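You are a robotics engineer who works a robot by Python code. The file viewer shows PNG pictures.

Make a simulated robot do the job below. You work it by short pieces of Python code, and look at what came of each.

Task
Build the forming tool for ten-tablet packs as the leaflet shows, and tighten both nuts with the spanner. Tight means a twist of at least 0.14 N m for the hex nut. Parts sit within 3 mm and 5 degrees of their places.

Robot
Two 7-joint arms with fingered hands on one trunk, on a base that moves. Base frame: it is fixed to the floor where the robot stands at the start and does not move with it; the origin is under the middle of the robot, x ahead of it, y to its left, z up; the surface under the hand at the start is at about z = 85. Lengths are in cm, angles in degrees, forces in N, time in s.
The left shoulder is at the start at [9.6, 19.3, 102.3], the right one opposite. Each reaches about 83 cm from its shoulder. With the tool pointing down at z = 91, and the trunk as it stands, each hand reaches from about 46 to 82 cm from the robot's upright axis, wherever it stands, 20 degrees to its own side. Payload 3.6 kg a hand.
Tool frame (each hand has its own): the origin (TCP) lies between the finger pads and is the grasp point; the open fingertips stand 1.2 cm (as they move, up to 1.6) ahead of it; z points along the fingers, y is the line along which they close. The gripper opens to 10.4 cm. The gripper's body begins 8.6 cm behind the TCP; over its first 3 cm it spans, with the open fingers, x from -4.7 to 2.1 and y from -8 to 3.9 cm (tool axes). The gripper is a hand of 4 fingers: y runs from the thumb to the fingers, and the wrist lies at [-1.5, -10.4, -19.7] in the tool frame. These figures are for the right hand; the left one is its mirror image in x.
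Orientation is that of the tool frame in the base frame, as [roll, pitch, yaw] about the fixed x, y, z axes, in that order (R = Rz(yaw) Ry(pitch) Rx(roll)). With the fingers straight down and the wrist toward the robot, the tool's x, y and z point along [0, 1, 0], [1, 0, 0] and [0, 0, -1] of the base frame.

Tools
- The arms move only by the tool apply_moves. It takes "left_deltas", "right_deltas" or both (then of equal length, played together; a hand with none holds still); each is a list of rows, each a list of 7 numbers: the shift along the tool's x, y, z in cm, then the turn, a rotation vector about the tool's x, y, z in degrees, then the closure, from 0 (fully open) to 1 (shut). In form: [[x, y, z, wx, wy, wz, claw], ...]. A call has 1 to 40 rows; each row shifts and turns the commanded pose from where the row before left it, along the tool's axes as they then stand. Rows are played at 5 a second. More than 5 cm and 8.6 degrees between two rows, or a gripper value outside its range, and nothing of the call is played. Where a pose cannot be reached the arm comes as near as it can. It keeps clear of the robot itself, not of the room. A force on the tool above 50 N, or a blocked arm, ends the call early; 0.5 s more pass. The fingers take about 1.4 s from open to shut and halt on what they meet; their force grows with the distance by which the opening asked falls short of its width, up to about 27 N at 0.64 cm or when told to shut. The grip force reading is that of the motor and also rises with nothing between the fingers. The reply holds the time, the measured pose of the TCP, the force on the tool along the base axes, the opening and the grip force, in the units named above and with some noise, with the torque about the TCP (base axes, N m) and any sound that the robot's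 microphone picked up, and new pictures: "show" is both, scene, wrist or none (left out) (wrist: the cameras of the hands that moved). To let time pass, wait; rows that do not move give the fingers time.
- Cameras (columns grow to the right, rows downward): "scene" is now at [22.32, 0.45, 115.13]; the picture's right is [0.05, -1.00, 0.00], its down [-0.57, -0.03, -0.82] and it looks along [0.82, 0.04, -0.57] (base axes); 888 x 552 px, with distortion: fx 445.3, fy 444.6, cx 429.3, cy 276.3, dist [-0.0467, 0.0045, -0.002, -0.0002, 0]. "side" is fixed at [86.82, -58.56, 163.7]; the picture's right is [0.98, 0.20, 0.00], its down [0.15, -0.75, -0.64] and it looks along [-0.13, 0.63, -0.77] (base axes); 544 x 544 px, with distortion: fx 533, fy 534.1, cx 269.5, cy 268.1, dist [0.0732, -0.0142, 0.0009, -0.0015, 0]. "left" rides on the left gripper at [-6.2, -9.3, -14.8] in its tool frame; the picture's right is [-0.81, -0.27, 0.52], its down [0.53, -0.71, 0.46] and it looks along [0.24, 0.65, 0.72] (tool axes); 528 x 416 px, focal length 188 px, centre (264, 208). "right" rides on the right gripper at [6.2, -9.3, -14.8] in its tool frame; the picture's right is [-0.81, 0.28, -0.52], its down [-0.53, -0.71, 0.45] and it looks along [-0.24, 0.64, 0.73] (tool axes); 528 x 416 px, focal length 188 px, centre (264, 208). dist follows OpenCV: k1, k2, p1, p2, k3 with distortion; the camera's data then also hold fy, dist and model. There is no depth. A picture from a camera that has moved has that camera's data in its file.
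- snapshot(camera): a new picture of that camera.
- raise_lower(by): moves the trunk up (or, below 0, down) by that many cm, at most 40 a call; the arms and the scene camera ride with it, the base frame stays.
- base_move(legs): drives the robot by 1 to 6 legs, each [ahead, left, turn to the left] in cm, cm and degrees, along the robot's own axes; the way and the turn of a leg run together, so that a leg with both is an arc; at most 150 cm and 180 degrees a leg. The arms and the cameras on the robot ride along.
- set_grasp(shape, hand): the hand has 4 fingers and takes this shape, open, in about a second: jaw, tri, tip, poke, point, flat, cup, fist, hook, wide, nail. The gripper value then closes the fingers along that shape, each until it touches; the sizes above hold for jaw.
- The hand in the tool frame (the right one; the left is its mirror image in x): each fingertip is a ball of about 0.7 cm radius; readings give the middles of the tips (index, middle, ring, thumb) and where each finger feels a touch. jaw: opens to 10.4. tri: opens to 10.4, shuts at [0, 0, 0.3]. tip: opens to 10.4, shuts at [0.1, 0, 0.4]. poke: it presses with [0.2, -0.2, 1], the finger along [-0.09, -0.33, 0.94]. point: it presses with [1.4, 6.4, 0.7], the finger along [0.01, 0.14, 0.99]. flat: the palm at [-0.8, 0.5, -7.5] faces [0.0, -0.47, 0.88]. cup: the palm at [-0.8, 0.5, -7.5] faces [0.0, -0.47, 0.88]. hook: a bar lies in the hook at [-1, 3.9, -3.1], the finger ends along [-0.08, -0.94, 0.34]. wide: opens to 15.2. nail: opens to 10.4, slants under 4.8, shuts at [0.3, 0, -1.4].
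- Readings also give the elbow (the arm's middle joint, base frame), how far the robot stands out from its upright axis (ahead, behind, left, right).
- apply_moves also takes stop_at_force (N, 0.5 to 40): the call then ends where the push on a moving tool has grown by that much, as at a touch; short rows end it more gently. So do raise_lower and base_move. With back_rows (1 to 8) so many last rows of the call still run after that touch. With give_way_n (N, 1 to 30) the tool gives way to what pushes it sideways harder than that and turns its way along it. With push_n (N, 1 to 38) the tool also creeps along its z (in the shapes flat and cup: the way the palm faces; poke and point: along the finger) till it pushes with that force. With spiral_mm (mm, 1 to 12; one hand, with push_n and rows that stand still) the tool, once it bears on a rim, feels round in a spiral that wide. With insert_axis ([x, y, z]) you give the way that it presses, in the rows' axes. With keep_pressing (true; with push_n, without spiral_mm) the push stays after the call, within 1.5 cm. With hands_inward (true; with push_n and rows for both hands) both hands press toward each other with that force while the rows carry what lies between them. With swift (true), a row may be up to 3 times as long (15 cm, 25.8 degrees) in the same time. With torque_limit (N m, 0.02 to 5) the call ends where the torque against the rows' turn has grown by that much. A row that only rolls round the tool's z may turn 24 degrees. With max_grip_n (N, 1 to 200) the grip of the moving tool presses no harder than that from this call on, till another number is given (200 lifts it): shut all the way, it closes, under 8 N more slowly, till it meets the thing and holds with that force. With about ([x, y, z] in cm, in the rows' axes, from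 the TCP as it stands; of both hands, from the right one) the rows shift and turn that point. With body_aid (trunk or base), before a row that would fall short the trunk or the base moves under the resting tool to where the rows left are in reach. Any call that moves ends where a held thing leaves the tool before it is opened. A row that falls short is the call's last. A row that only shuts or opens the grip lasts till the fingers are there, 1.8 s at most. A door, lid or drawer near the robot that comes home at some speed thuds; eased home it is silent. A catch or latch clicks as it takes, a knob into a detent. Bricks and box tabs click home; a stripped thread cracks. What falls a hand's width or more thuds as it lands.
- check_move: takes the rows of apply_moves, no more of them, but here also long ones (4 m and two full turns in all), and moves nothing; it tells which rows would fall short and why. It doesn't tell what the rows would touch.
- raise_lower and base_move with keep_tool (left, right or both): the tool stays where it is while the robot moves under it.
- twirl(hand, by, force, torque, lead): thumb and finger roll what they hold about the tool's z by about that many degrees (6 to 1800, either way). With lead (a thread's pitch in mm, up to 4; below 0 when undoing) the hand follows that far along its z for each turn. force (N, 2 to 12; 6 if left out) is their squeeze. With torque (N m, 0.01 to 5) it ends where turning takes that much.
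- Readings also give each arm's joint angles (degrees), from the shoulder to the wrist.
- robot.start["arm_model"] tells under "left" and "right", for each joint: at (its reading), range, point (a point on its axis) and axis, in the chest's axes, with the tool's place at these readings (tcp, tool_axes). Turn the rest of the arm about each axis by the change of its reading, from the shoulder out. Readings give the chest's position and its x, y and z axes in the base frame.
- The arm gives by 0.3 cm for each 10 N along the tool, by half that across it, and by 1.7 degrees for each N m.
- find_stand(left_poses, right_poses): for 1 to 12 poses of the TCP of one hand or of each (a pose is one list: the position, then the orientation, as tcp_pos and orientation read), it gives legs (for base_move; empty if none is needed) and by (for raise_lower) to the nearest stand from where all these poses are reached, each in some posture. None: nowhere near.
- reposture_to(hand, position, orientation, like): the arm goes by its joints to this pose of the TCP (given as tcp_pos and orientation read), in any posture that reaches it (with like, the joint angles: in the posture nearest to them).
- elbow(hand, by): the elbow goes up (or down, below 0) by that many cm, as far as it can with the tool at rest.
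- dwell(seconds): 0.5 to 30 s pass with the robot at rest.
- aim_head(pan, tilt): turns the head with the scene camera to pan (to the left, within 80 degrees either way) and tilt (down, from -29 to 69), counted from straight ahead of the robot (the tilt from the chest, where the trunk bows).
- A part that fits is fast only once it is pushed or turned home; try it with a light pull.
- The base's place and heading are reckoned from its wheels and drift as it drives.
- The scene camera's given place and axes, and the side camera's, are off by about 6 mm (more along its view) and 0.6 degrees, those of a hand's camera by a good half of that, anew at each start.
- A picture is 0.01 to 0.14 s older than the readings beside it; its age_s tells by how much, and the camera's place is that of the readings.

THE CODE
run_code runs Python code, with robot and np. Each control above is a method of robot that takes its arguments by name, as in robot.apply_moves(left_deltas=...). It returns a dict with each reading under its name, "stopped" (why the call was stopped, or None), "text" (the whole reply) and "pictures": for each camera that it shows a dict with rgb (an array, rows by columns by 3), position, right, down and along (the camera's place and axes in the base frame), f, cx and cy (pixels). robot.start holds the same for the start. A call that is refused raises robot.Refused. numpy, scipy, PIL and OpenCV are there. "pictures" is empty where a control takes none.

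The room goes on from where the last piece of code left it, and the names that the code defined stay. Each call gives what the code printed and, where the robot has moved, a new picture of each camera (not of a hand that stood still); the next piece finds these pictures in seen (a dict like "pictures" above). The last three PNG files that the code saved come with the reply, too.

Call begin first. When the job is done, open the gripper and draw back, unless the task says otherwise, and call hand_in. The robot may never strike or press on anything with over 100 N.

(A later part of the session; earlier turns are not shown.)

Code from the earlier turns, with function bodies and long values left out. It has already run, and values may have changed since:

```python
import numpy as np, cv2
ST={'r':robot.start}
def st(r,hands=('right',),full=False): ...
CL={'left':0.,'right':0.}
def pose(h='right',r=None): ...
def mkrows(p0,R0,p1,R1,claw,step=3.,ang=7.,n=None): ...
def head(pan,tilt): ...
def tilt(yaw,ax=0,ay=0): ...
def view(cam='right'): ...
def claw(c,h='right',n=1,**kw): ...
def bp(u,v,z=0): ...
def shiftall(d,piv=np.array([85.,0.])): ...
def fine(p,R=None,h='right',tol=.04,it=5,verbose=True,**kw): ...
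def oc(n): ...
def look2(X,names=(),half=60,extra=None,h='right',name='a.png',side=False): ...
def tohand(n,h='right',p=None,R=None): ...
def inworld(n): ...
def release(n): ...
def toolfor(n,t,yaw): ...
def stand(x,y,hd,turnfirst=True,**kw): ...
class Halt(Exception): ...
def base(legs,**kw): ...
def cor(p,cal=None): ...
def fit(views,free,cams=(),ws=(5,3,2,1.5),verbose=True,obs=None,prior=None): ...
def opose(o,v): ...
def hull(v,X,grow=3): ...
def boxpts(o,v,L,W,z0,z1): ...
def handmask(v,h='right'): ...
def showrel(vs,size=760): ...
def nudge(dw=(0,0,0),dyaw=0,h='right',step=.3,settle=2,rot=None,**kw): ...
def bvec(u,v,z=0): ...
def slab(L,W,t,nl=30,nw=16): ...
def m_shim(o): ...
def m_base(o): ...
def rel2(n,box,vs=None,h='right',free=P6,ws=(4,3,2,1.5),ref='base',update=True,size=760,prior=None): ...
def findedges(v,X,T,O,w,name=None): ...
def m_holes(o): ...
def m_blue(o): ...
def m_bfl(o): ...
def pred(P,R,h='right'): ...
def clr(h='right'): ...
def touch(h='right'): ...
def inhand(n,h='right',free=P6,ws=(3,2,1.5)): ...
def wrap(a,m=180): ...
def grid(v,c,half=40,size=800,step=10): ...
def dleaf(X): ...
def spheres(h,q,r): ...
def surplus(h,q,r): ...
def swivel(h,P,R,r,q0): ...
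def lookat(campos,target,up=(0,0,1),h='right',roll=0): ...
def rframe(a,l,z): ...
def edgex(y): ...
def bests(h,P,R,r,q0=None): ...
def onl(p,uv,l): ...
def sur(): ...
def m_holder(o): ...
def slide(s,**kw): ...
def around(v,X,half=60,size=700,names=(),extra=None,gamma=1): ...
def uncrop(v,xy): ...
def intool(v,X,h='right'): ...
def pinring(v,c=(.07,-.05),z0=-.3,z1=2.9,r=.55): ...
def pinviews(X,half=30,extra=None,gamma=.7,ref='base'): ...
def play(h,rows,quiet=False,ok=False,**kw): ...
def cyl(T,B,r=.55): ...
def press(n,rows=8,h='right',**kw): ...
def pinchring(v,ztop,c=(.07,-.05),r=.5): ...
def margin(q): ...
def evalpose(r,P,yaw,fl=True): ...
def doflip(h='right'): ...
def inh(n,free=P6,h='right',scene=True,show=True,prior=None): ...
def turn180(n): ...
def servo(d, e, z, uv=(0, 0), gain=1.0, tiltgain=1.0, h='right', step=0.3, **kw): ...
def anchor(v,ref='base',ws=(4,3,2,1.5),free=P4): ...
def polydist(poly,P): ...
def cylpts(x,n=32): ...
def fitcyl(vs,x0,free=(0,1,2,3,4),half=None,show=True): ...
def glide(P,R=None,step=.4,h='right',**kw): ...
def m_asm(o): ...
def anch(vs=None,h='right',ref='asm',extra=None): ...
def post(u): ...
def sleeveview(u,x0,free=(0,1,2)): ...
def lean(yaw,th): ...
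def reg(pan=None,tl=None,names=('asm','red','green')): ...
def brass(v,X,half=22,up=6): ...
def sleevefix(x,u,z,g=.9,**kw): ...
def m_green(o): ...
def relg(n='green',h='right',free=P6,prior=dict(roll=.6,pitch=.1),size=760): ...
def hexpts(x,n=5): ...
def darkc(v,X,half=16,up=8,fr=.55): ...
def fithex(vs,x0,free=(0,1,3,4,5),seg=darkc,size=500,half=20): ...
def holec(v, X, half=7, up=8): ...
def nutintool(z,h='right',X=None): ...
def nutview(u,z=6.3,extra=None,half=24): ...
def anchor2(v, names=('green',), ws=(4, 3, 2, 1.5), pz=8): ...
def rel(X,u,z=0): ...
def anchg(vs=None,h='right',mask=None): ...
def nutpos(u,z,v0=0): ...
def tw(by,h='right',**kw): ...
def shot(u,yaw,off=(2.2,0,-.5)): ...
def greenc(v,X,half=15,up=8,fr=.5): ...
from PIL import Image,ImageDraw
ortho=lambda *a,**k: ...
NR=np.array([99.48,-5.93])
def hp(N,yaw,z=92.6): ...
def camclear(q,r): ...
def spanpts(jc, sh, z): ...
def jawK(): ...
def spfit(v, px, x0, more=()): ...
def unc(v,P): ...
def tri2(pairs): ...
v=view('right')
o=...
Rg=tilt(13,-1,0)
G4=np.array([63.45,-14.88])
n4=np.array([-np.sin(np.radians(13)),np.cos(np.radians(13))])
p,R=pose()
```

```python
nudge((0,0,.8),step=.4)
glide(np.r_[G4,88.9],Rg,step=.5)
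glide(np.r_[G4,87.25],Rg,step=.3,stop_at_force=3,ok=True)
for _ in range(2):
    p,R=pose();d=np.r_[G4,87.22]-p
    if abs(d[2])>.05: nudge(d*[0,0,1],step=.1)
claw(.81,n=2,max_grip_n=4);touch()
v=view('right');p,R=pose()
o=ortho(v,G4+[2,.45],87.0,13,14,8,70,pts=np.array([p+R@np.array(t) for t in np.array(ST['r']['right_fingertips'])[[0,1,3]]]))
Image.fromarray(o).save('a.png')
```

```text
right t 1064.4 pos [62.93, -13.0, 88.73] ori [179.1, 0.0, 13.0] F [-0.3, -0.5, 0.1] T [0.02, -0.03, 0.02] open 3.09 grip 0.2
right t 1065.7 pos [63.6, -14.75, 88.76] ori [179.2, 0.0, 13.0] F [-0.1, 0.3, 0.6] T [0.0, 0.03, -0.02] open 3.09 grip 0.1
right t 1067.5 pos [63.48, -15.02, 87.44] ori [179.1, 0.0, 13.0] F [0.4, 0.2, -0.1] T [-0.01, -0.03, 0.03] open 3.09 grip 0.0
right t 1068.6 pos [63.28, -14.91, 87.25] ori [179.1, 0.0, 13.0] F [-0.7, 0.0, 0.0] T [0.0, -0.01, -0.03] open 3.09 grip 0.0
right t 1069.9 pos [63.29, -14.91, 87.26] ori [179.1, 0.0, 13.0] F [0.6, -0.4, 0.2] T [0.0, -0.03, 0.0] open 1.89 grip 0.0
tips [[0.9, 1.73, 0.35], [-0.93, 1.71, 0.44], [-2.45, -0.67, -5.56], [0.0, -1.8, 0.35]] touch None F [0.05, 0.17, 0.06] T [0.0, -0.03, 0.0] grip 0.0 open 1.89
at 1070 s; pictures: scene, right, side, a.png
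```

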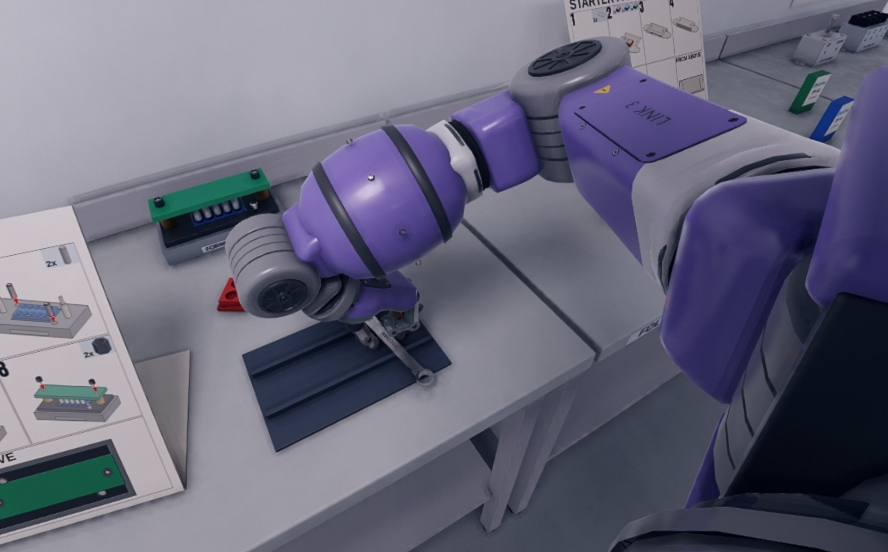

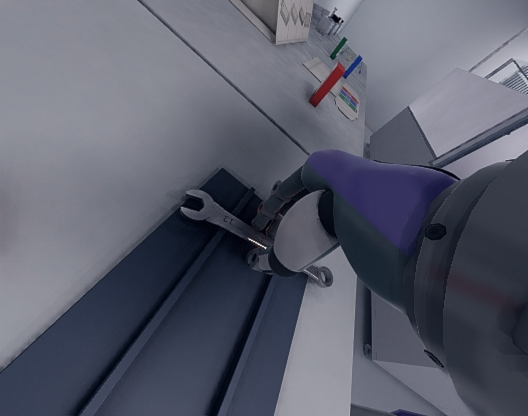

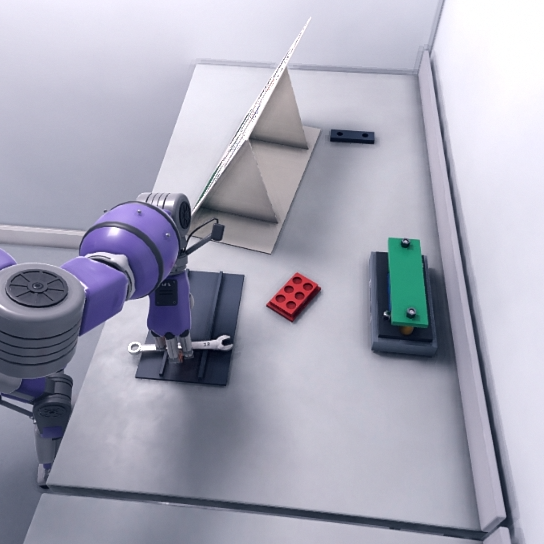

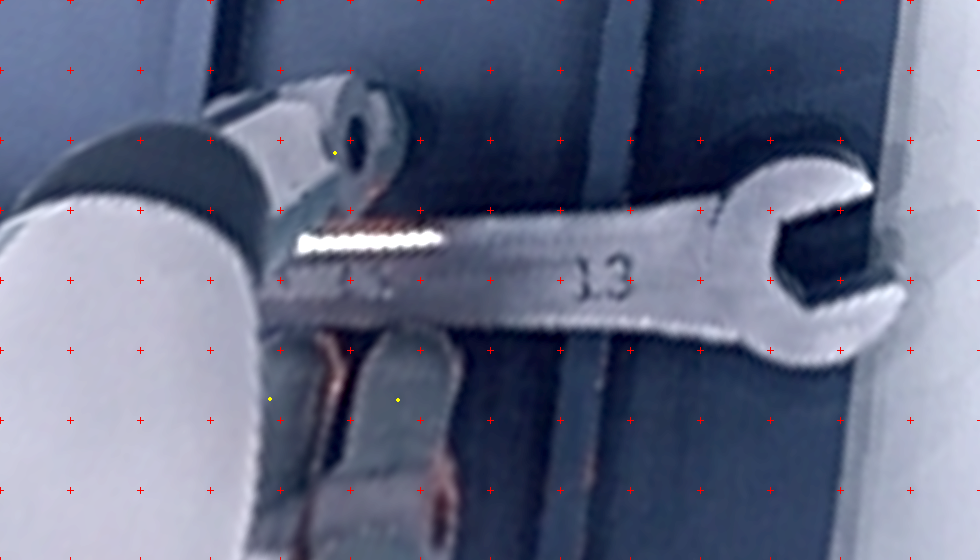

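```python
claw(1,n=4,max_grip_n=4);touch()
def look(name='a.png'):
    global v
    v=view('right');p,R=pose()
    a=around(v,p+R@np.array([2,0,.3]),half=100,size=900,extra=np.array([p]))
    Image.fromarray(a).save(name)
look()
```

```text
right t 1071.3 pos [63.28, -14.92, 87.28] ori [179.1, 0.0, 13.0] F [-0.2, -0.5, 0.7] T [0.0, 0.02, 0.02] open 0.65 grip 4.3
tips [[0.87, 1.24, 0.39], [-0.8, 1.22, 0.53], [-2.52, -0.64, -6.05], [-0.02, -1.24, 0.4]] touch [[0.86, 0.73, 0.5], [-0.92, 0.63, 0.45], None, [-0.02, -0.72, 0.38]] F [0.1, -0.27, 0.22] T [0.0, 0.02, 0.02] grip 4.3 open 0.65
at 1071 s; pictures: scene, right, side, a.png
```

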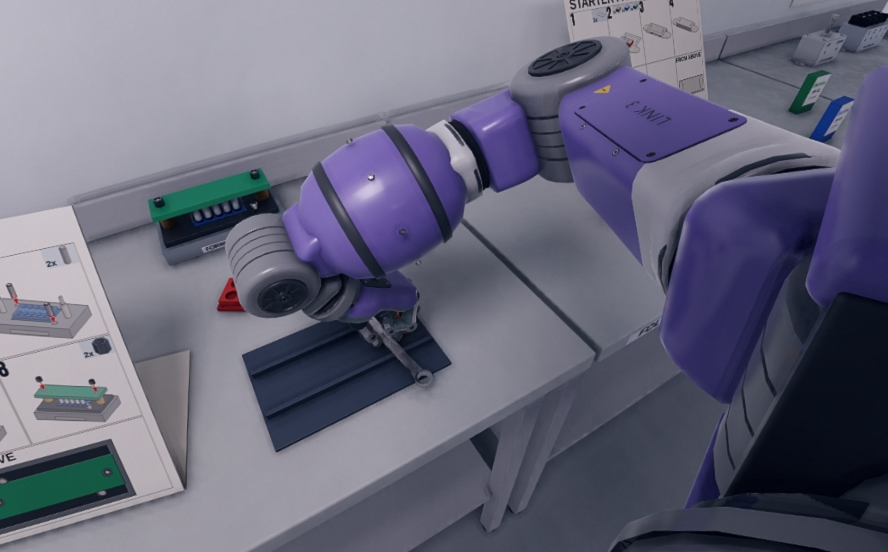

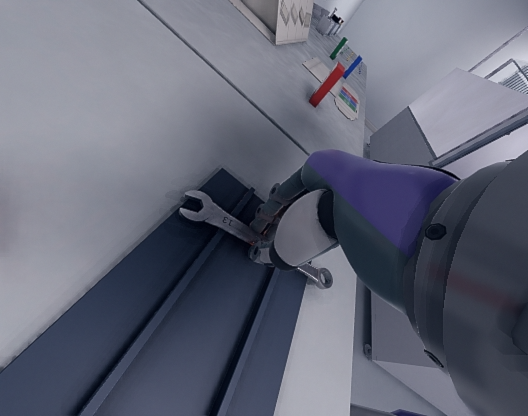

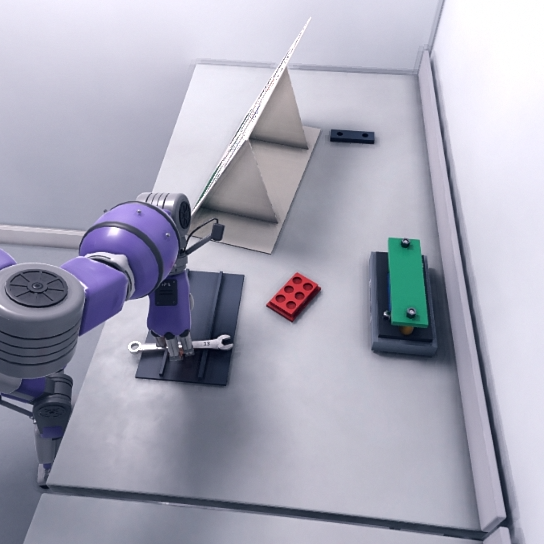

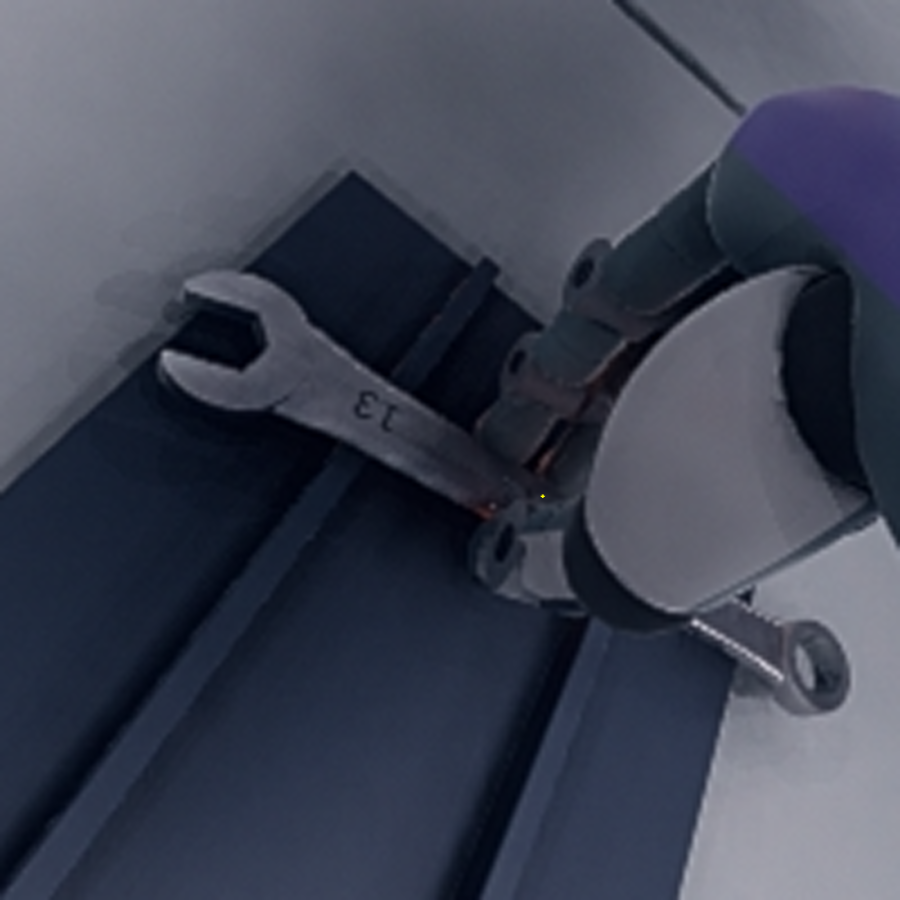

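```python
claw(1,n=3,max_grip_n=6);touch()
claw(1,n=3,max_grip_n=8);touch()
nudge((0,0,.9),step=.25,settle=4);touch()
look()
```

```text
right t 1072.0 pos [63.28, -14.92, 87.28] ori [179.2, 0.0, 13.0] F [-0.7, 0.0, 0.9] T [-0.01, -0.02, 0.01] open 0.57 grip 5.6
tips [[0.96, 1.05, 0.39], [-0.84, 1.14, 0.37], [-2.51, -0.56, -6.45], [-0.02, -1.32, 0.34]] touch [[0.88, 0.65, 0.53], [-0.88, 0.62, 0.46], None, [-0.05, -0.71, 0.41]] F [0.48, -0.4, 0.77] T [-0.01, -0.02, 0.01] grip 5.6 open 0.57
right t 1072.7 pos [63.29, -14.89, 87.3] ori [179.2, 0.0, 13.0] F [0.4, -0.3, 0.5] T [0.0, -0.01, -0.03] open 0.57 grip 8.2
tips [[0.91, 1.23, 0.5], [-0.84, 1.14, 0.37], [-2.57, -0.41, -6.46], [0.06, -1.28, 0.29]] touch [[0.93, 0.72, 0.43], [-0.87, 0.72, 0.47], None, [-0.05, -0.66, 0.44]] F [-0.01, 0.27, 1.17] T [0.0, -0.01, -0.03] grip 8.2 open 0.57
STOPPED: stopped in row 6 (right hand): the held thing left the tool; the commanded pose is now the measured one
right t 1074.3 pos [63.46, -14.9, 88.05] ori [179.1, 0.0, 13.0] F [-0.7, -0.5, 2.2] T [-0.02, 0.01, 0.01] open 0.03 grip 5.9
Traceback (most recent call last):
  File "code215", line 3, in <module>
    nudge((0,0,.9),step=.25,settle=4);touch()
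    ~~~~~^^^^^^^^^^^^^^^^^^^^^^^^^^^^
  File "code36", line 88, in nudge
    return play(h,mkrows(p,R,p+np.array(dw,float),R1,CL[h],step,2)+[[0,0,0,0,0,0,CL[h]]]*settle,**kw)
  File "code73", line 12, in play
    if r['stopped'] and not ok: raise Halt(r['stopped'])
                                ^^^^^^^^^^^^^^^^^^^^^^^^
Halt: stopped in row 6 (right hand): the held thing left the tool; the commanded pose is now the measured one
at 1074 s; pictures: scene, right, side
```

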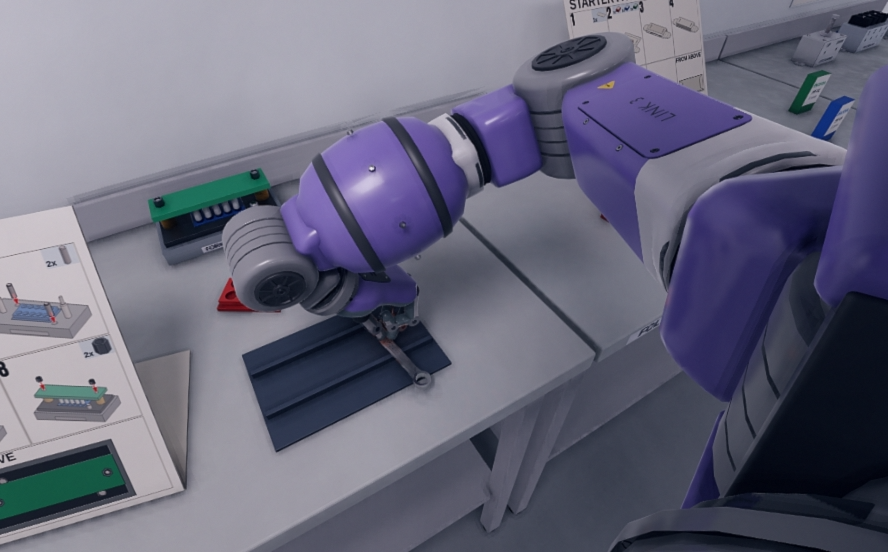

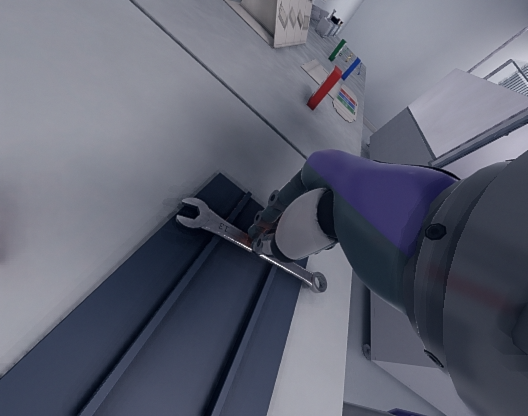

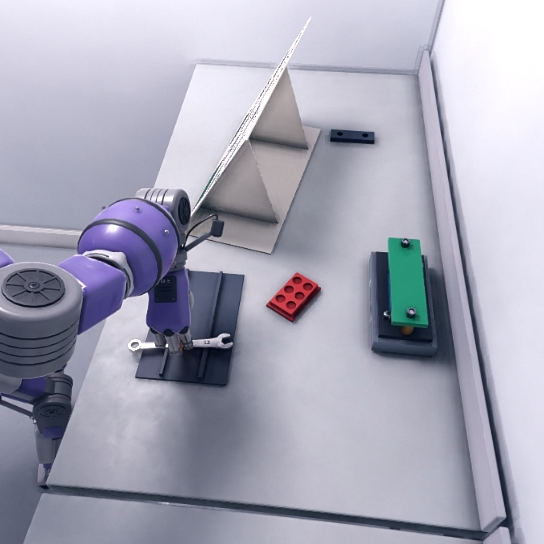

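```python
CL['right']=1
nudge((0,0,.4),step=.2,ok=True)
claw(.72,n=2,ok=True)
v=view('right');p,R=pose()
o=ortho(v,G4+[2,.45],87.0,13,14,8,70,pts=np.array([p+R@np.array(t) for t in np.array(ST['r']['right_fingertips'])[[0,1,3]]]))
Image.fromarray(o).save('a.png')
```

```text
right t 1075.7 pos [63.4, -14.97, 88.51] ori [179.1, 0.0, 13.0] F [0.9, 0.2, 0.5] T [0.02, -0.01, -0.01] open 0.03 grip 7.6
right t 1077.1 pos [63.39, -14.96, 88.5] ori [179.1, 0.0, 13.0] F [0.4, -0.1, -0.5] T [0.01, 0.04, 0.01] open 2.85 grip 0.1
at 1077 s; pictures: scene, right, side, a.png
```

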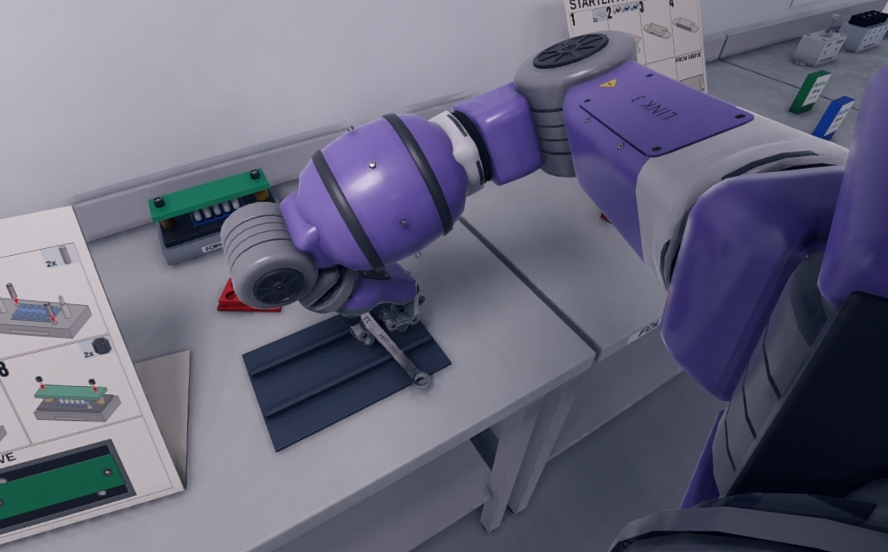

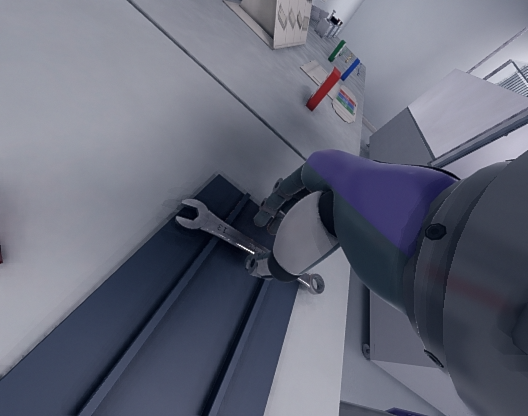

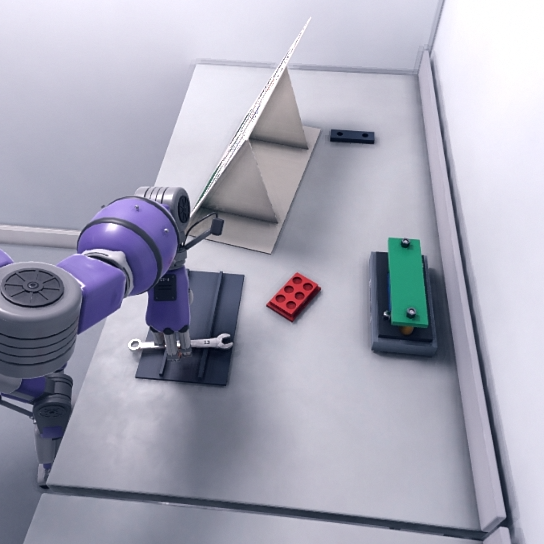

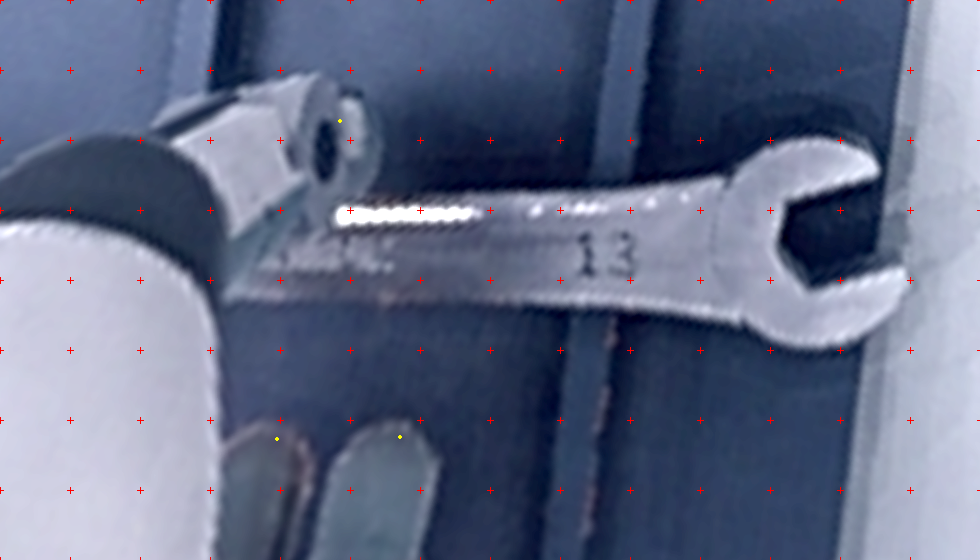

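```python
G4=G4+n4*.28-np.array([.1,0])
def settle(P,tol=(.08,.08,.05),n=3):
    for _ in range(n):
        p,R=pose();d=np.array(P)-p
        if (abs(d)<tol).all(): break
        nudge(d*(abs(d)>=tol),step=.1)
glide(np.r_[G4,88.4],Rg,step=.3)
glide(np.r_[G4,87.1],Rg,step=.3,stop_at_force=3,ok=True)
settle(np.r_[G4,87.03],tol=(.2,.12,.05))
claw(.81,n=2,max_grip_n=4)
claw(1,n=4,max_grip_n=4);touch()
claw(1,n=5);touch()
look()
```

```text
right t 1078.0 pos [63.29, -14.65, 88.38] ori [179.1, 0.0, 13.0] F [0.4, 0.1, -0.1] T [0.0, 0.03, 0.02] open 2.85 grip 0.1
right t 1079.6 pos [63.26, -14.47, 86.9] ori [179.1, 0.0, 13.0] F [0.8, -0.2, 0.0] T [0.0, 0.05, 0.04] open 2.85 grip 0.1
right t 1080.6 pos [63.26, -14.73, 87.18] ori [179.1, 0.0, 13.0] F [0.0, 0.0, 0.4] T [-0.02, 0.0, -0.01] open 2.85 grip 0.0
right t 1081.5 pos [63.25, -14.47, 87.04] ori [179.1, 0.0, 13.0] F [-0.4, 1.2, 0.6] T [-0.02, 0.02, 0.0] open 2.85 grip 0.2
right t 1082.4 pos [63.18, -14.69, 87.04] ori [179.1, 0.0, 13.0] F [0.0, 0.5, -0.2] T [-0.02, -0.01, 0.01] open 2.85 grip 0.1
right t 1083.9 pos [63.18, -14.69, 87.04] ori [179.1, 0.0, 13.0] F [-0.6, -0.7, 0.5] T [-0.02, -0.02, 0.02] open 1.96 grip 0.0
right t 1085.6 pos [63.19, -14.73, 87.01] ori [179.1, 0.0, 13.0] F [0.5, 0.0, 1.0] T [-0.01, -0.03, -0.02] open 0.63 grip 4.2
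tips [[0.9, 1.06, 0.44], [-0.84, 1.06, 0.46], [-2.51, -0.73, -6.17], [-0.03, -1.36, 0.24]] touch [[0.87, 0.63, 0.37], [-0.96, 0.59, 0.4], None, [0.02, -0.79, 0.31]] F [0.17, -0.18, 0.62] T [-0.01, -0.03, -0.02] grip 4.2 open 0.63
right t 1086.7 pos [63.19, -14.72, 87.01] ori [179.1, 0.0, 13.0] F [0.9, -0.1, 0.5] T [0.05, -0.02, -0.03] open 0.61 grip 4.4
tips [[0.96, 1.09, 0.39], [-0.84, 1.06, 0.46], [-2.51, -0.59, -6.22], [-0.03, -1.36, 0.24]] touch [[0.97, 0.61, 0.43], [-0.89, 0.48, 0.47], None, [-0.02, -0.85, 0.38]] F [0.18, -0.72, 1.0] T [0.05, -0.02, -0.03] grip 4.4 open 0.61
at 1087 s; pictures: scene, right, side, a.png
```

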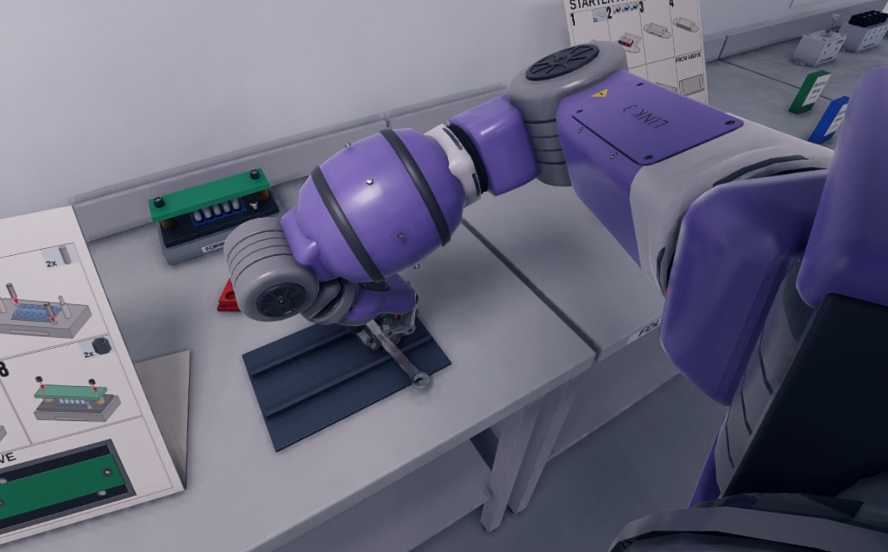

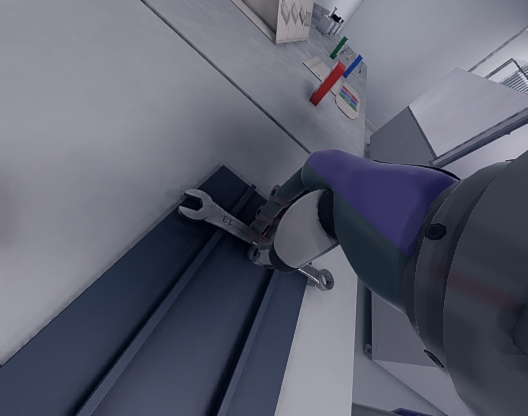

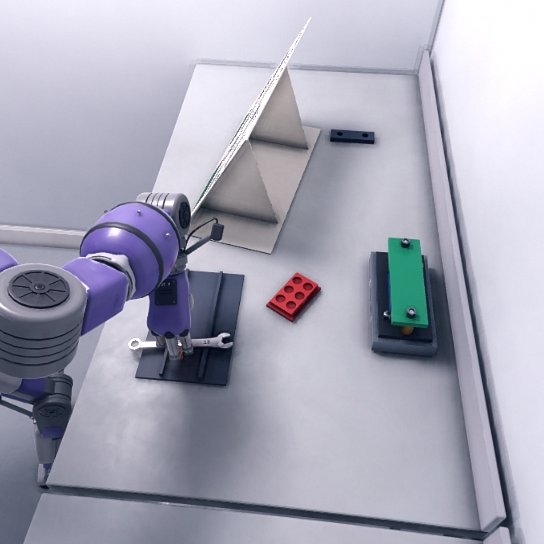

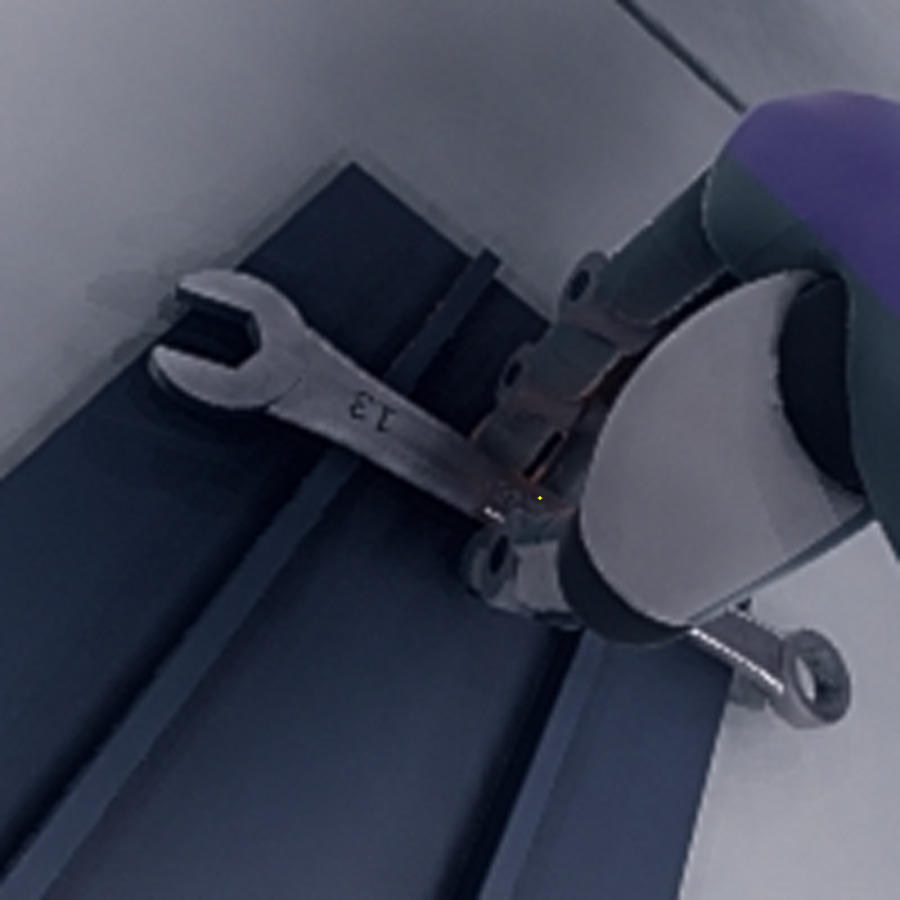

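```python
nudge((0,0,.9),step=.25,settle=4,ok=True);touch()
for i in range(2):
    play('right',[[0,0,0,0,0,0,1]]*10,quiet=True,ok=True);touch()
look()
```

```text
right t 1088.4 pos [63.2, -14.76, 87.99] ori [179.1, 0.0, 13.0] F [-0.7, -0.4, 0.2] T [0.01, -0.03, -0.02] open 0.6 grip 3.5
tips [[0.96, 1.09, 0.39], [-0.84, 1.06, 0.46], [-2.51, -0.59, -6.22], [-0.03, -1.36, 0.24]] touch [[0.81, 0.44, 0.3], [-0.85, 0.51, 0.42], None, [0.01, -0.74, 0.35]] F [-0.12, 0.26, -0.49] T [0.01, -0.03, -0.02] grip 3.5 open 0.6
tips [[0.96, 1.09, 0.39], [-0.84, 1.06, 0.46], [-2.51, -0.59, -6.22], [-0.03, -1.36, 0.24]] touch [[0.91, 0.52, 0.41], [-0.89, 0.54, 0.52], None, [-0.03, -0.79, 0.38]] F [-0.09, 0.04, -0.7] T [0.02, 0.04, -0.01] grip 4.1 open 0.6
tips [[0.94, 1.02, 0.45], [-0.76, 0.97, 0.48], [-2.51, -0.59, -6.22], [0.02, -1.34, 0.39]] touch [[0.92, 0.54, 0.46], [-0.82, 0.49, 0.41], None, [-0.05, -0.96, 0.44]] F [-0.02, -0.1, -0.83] T [-0.01, 0.0, 0.0] grip 3.6 open 0.62
at 1093 s; pictures: scene, right, side, a.png
```

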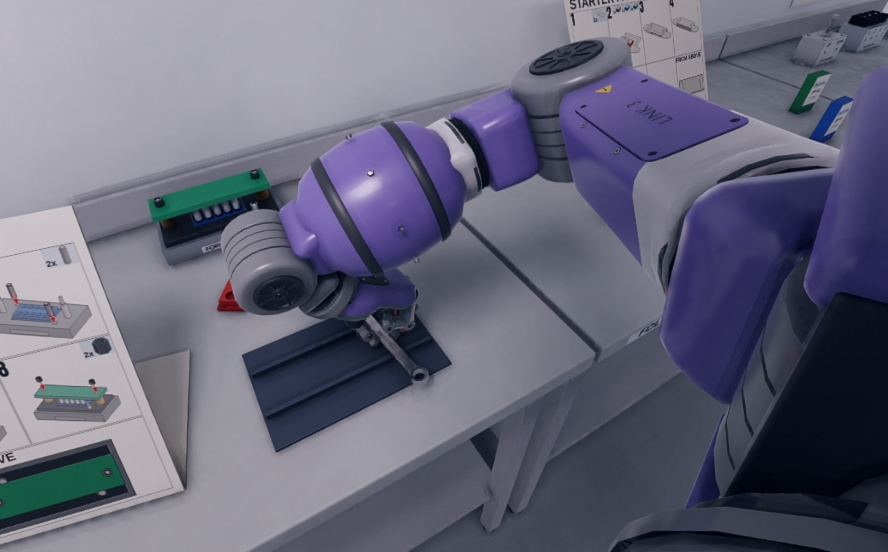

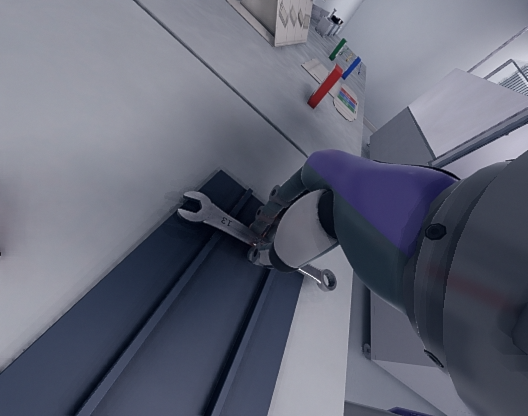

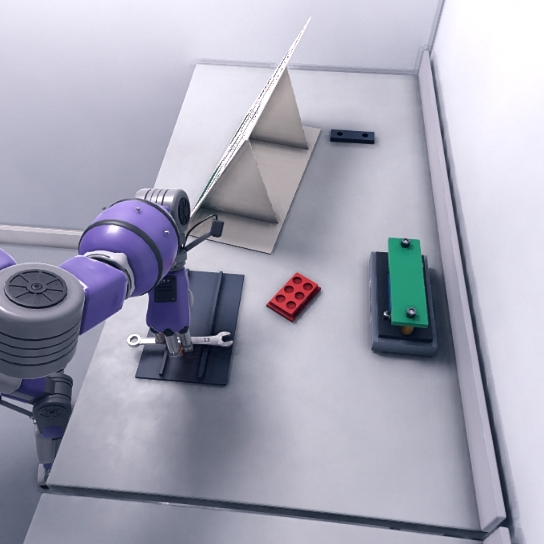

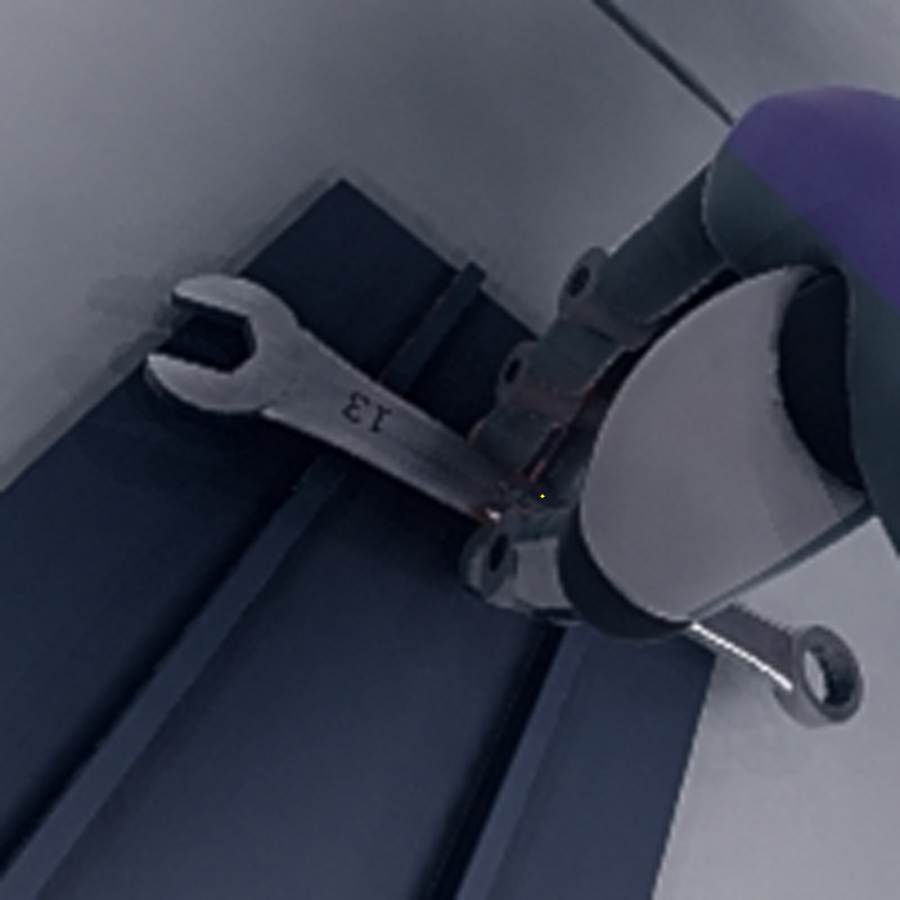

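```python
v0=v
play('right',[[0,0,0,0,0,0,1]]*8,quiet=True,ok=True,max_grip_n=5.3);touch()
play('right',[[0,0,0,0,0,0,1]]*8,quiet=True,ok=True,max_grip_n=6.5);touch()
rows=([[0,-1,0,0,0,0,1]]*3+[[0,1,0,0,0,0,1]]*3+[[0,0,-.5,0,0,0,1]]*2+[[0,0,.5,0,0,0,1]]*2)*2+[[0,0,0,0,0,0,1]]*6
play('right',rows,ok=True);touch()
look()
```

```text
tips [[0.94, 1.02, 0.45], [-0.76, 0.97, 0.48], [-2.53, -0.5, -6.4], [0.01, -1.41, 0.26]] touch [[0.92, 0.43, 0.41], [-0.83, 0.49, 0.41], None, [-0.06, -0.89, 0.31]] F [0.06, 0.09, -0.65] T [0.0, 0.02, 0.01] grip 5.3 open 0.73
tips [[0.94, 1.02, 0.45], [-0.96, 0.98, 0.37], [-2.51, -0.4, -6.62], [-0.01, -1.4, 0.44]] touch [[0.93, 0.48, 0.4], [-0.81, 0.47, 0.41], None, [0.1, -0.8, 0.43]] F [0.11, -0.35, -0.7] T [0.03, 0.02, 0.01] grip 6.3 open 0.6
right t 1101.3 pos [63.26, -14.77, 87.79] ori [179.1, 0.0, 13.0] F [-0.7, -0.1, -0.8] T [-0.02, -0.03, -0.02] open 0.68 grip 6.0
tips [[0.94, 1.02, 0.45], [-0.96, 0.98, 0.37], [-2.51, -0.4, -6.62], [-0.04, -1.36, 0.28]] touch [[0.87, 0.51, 0.43], [-0.89, 0.44, 0.4], None, [-0.05, -0.85, 0.32]] F [0.04, 0.27, -0.82] T [-0.02, -0.03, -0.02] grip 6.0 open 0.68
at 1101 s; pictures: scene, side, a.png
```

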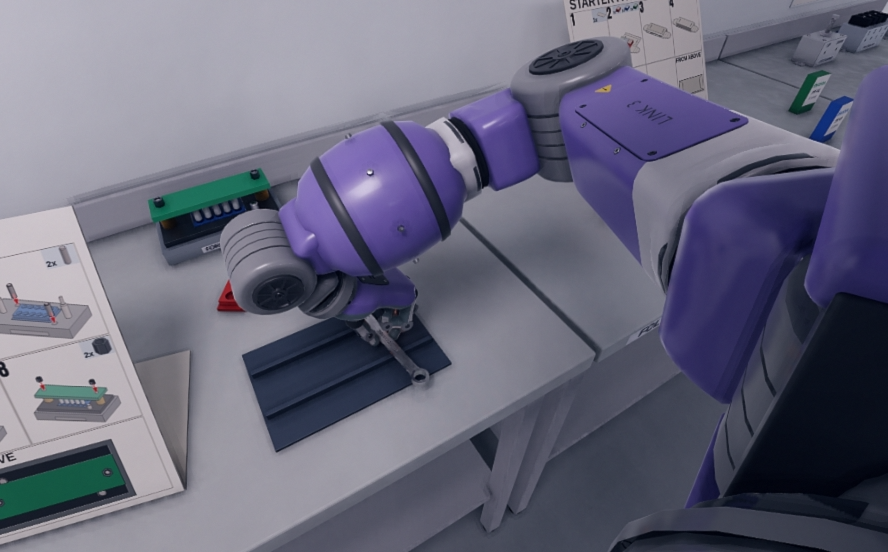

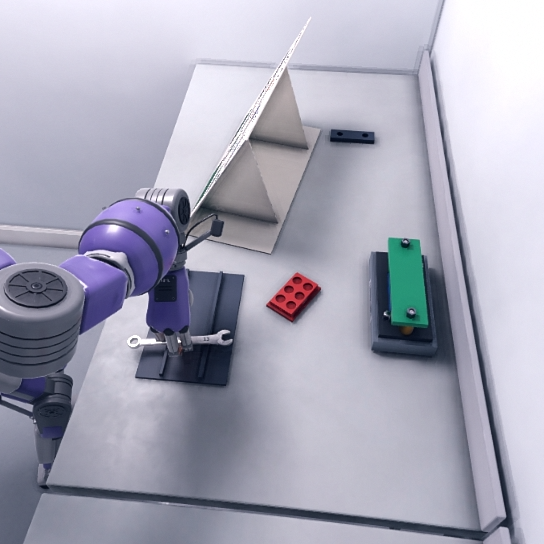

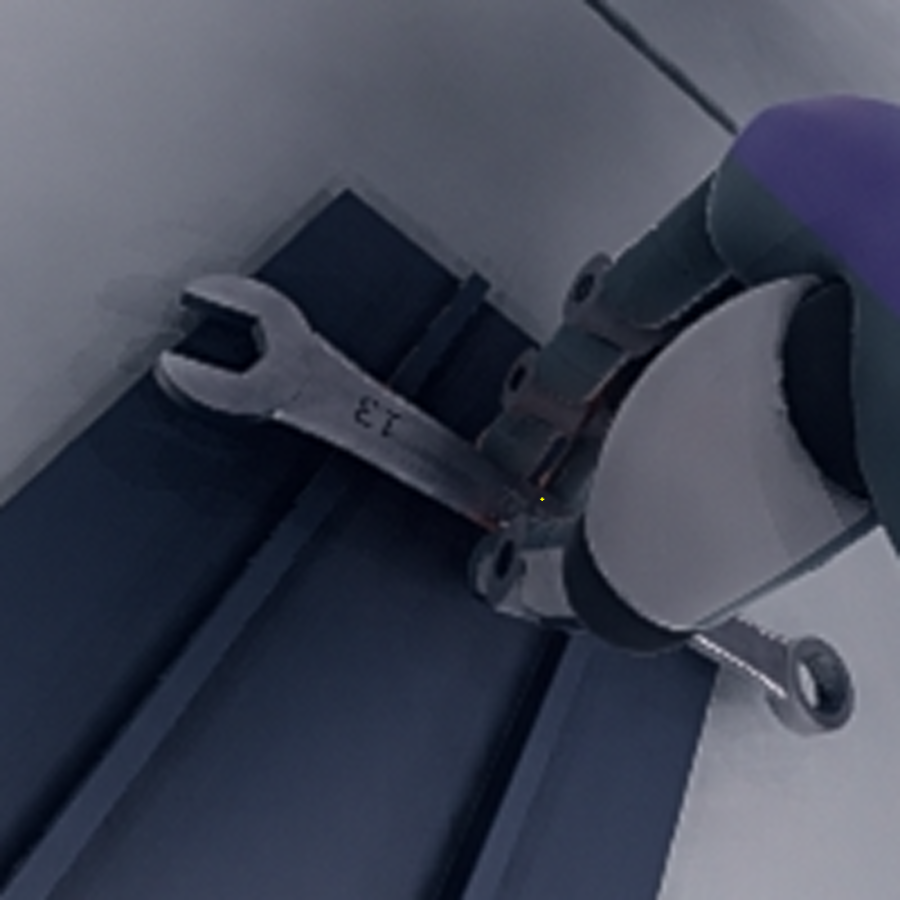

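```python
JP0=unc(v,[[160,354],[240,372],[265,345],[258,316],[183,292]]);print(JP0)
x=spfit(v,JP0,[70,-13,87.7,0,0,13]);p,R=pose();print('in tool',R.T@(x[:3]-p))
nudge((0,0,.6),step=.3,settle=0)
glide([81,-17,88.3],tilt(15,-1,0),step=1);touch()
r=robot.base_move(legs=[[15,0,0]],keep_tool='right');ST['r']=r;st(r,('right',));print(r['stopped'],r['right_joint angles'],r['robot x, y, heading']);touch()
look()
```

```text
[[179.17 206.28]
 [196.94 210.28]
 [202.5  204.28]
 [200.94 197.83]
 [184.28 192.5 ]]
spanner [ 69.97 -12.75  87.58  -6.85   8.89  11.95] rms 0.4
in tool [ 7.   -0.46  0.2 ]
right t 1102.1 pos [63.31, -14.77, 88.42] ori [179.1, 0.0, 13.0] F [0.4, -0.2, -0.9] T [-0.03, -0.01, 0.02] open 0.68 grip 6.3
right t 1106.3 pos [80.85, -16.84, 88.37] ori [178.9, 0.1, 14.9] F [0.1, 0.3, 0.0] T [0.02, 0.02, -0.03] open 0.58 grip 6.7
tips [[0.9, 1.08, 0.55], [-0.96, 0.98, 0.37], [-2.51, -0.4, -6.62], [-0.04, -1.36, 0.28]] touch [[0.89, 0.69, 0.51], [-0.9, 0.47, 0.42], None, [0.03, -0.86, 0.18]] F [0.26, -0.39, -1.15] T [0.02, 0.02, -0.03] grip 6.7 open 0.58
right t 1110.3 pos [81.11, -16.57, 88.46] ori [178.9, 0.1, 15.0] F [-1.2, 0.0, -0.2] T [-0.02, -0.01, 0.0] open 0.58 grip 6.5
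None [107.0, 64.2, -106.9, 109.8, 59.5, -102.5, 150.0] [27.64, 1.28, 25.2]
tips [[0.8, 1.04, 0.57], [-0.96, 0.98, 0.37], [-2.51, -0.4, -6.62], [-0.04, -1.36, 0.28]] touch [[0.91, 0.56, 0.48], [-0.84, 0.45, 0.45], None, [-0.01, -0.88, 0.33]] F None T [-0.02, -0.01, 0.0] grip 6.5 open 0.58
at 1110 s; pictures: scene, right, left, side, a.png
```

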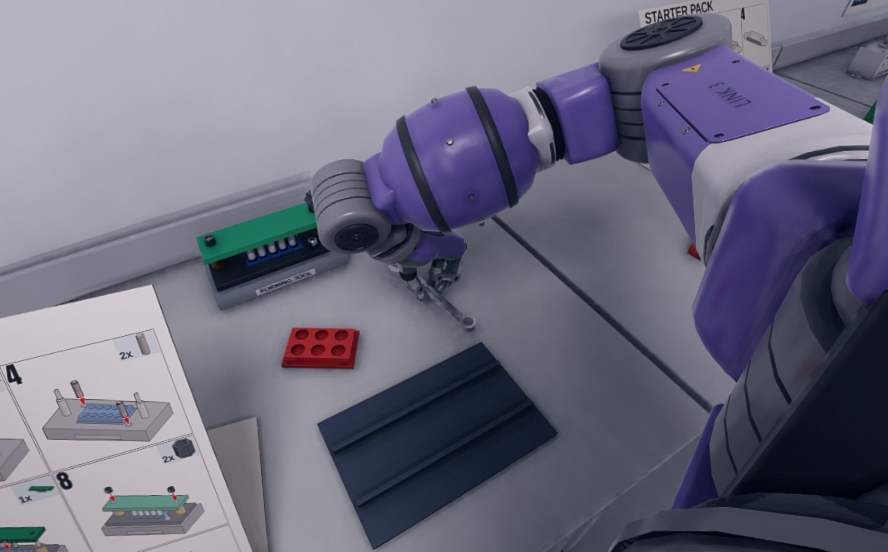

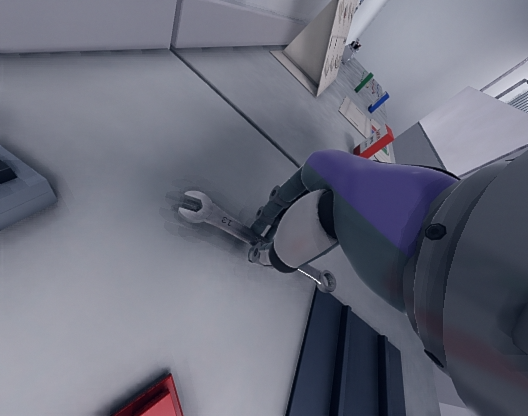

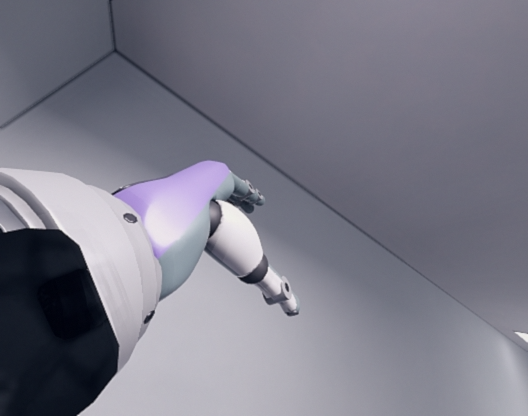

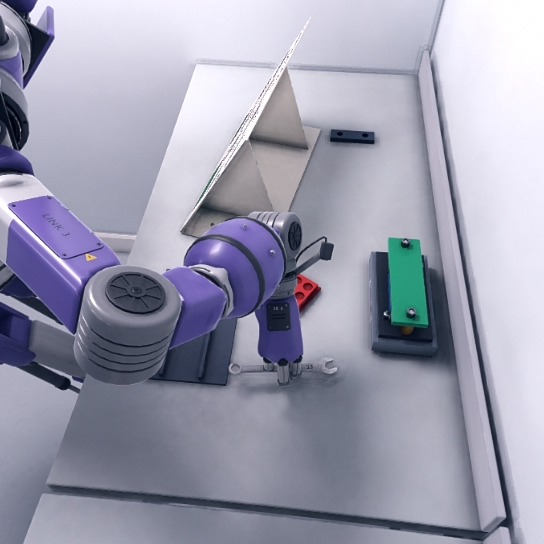

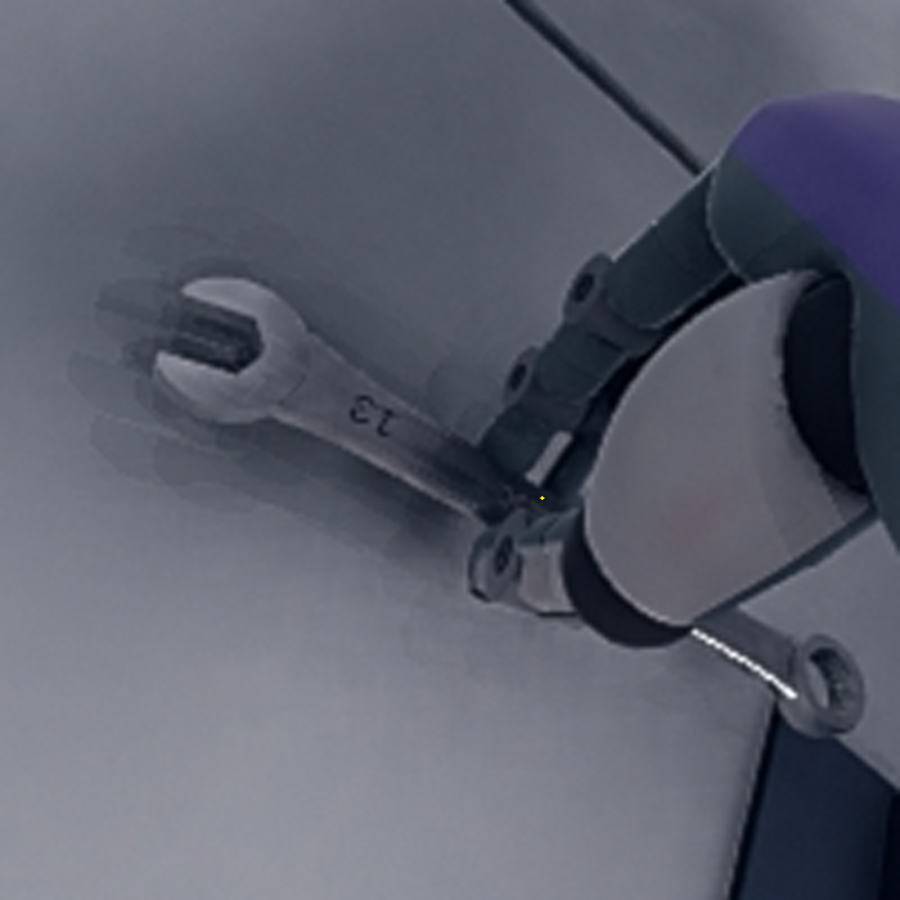

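```python
JT=np.array([7.0,-.3,.2])
def hj(J,yaw,z,ax=-1):
    R=tilt(yaw,ax,0);P=np.r_[J,0]-R@JT;P[2]=z;return P,R
def u2(a): return np.array([np.cos(np.radians(a)),np.sin(np.radians(a))])
P,Rg=hj(np.array(NR)-3*u2(31.4),15,95.2)
p,R=pose()
mid=np.array([85,-14,95.2])
print(robot.check_move(right_deltas=mkrows(p,R,mid,Rg,1,3,7)+mkrows(mid,Rg,P,Rg,1,3,7))['text'][:100])
glide(mid,Rg,step=.9);glide(P,Rg,step=.7);touch()
head(-34,36)
u=anchg()
look()
```

```text
every row is in reach
right fingertips at the last pose, as now bent (base frame): [[91.3, -10.4, 94
right t 1112.7 pos [85.0, -14.02, 95.18] ori [178.9, 0.1, 14.9] F [0.7, -0.6, -0.4] T [-0.02, 0.01, 0.0] open 0.49 grip 6.4
right t 1115.4 pos [90.26, -9.64, 95.24] ori [179.3, -0.3, 14.9] F [-0.1, -0.9, -0.4] T [0.01, 0.01, 0.0] open 0.49 grip 6.7
tips [[0.8, 1.04, 0.57], [-0.77, 0.97, 0.43], [-2.51, -0.4, -6.62], [0.05, -1.34, 0.38]] touch [[0.89, 0.48, 0.49], [-0.82, 0.49, 0.36], None, [0.06, -0.93, 0.38]] F [-0.06, 0.33, -0.5] T [0.01, 0.01, 0.0] grip 6.7 open 0.49
  anchor scene (array([ 0.03,  0.1 , -0.  , -0.17]), [71, 29], 0.15)
  anchor right (array([-0.23,  0.17,  0.  ,  0.3 ]), [48, 4], 0.2)
at 1117 s; pictures: scene, right, side, a.png
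```

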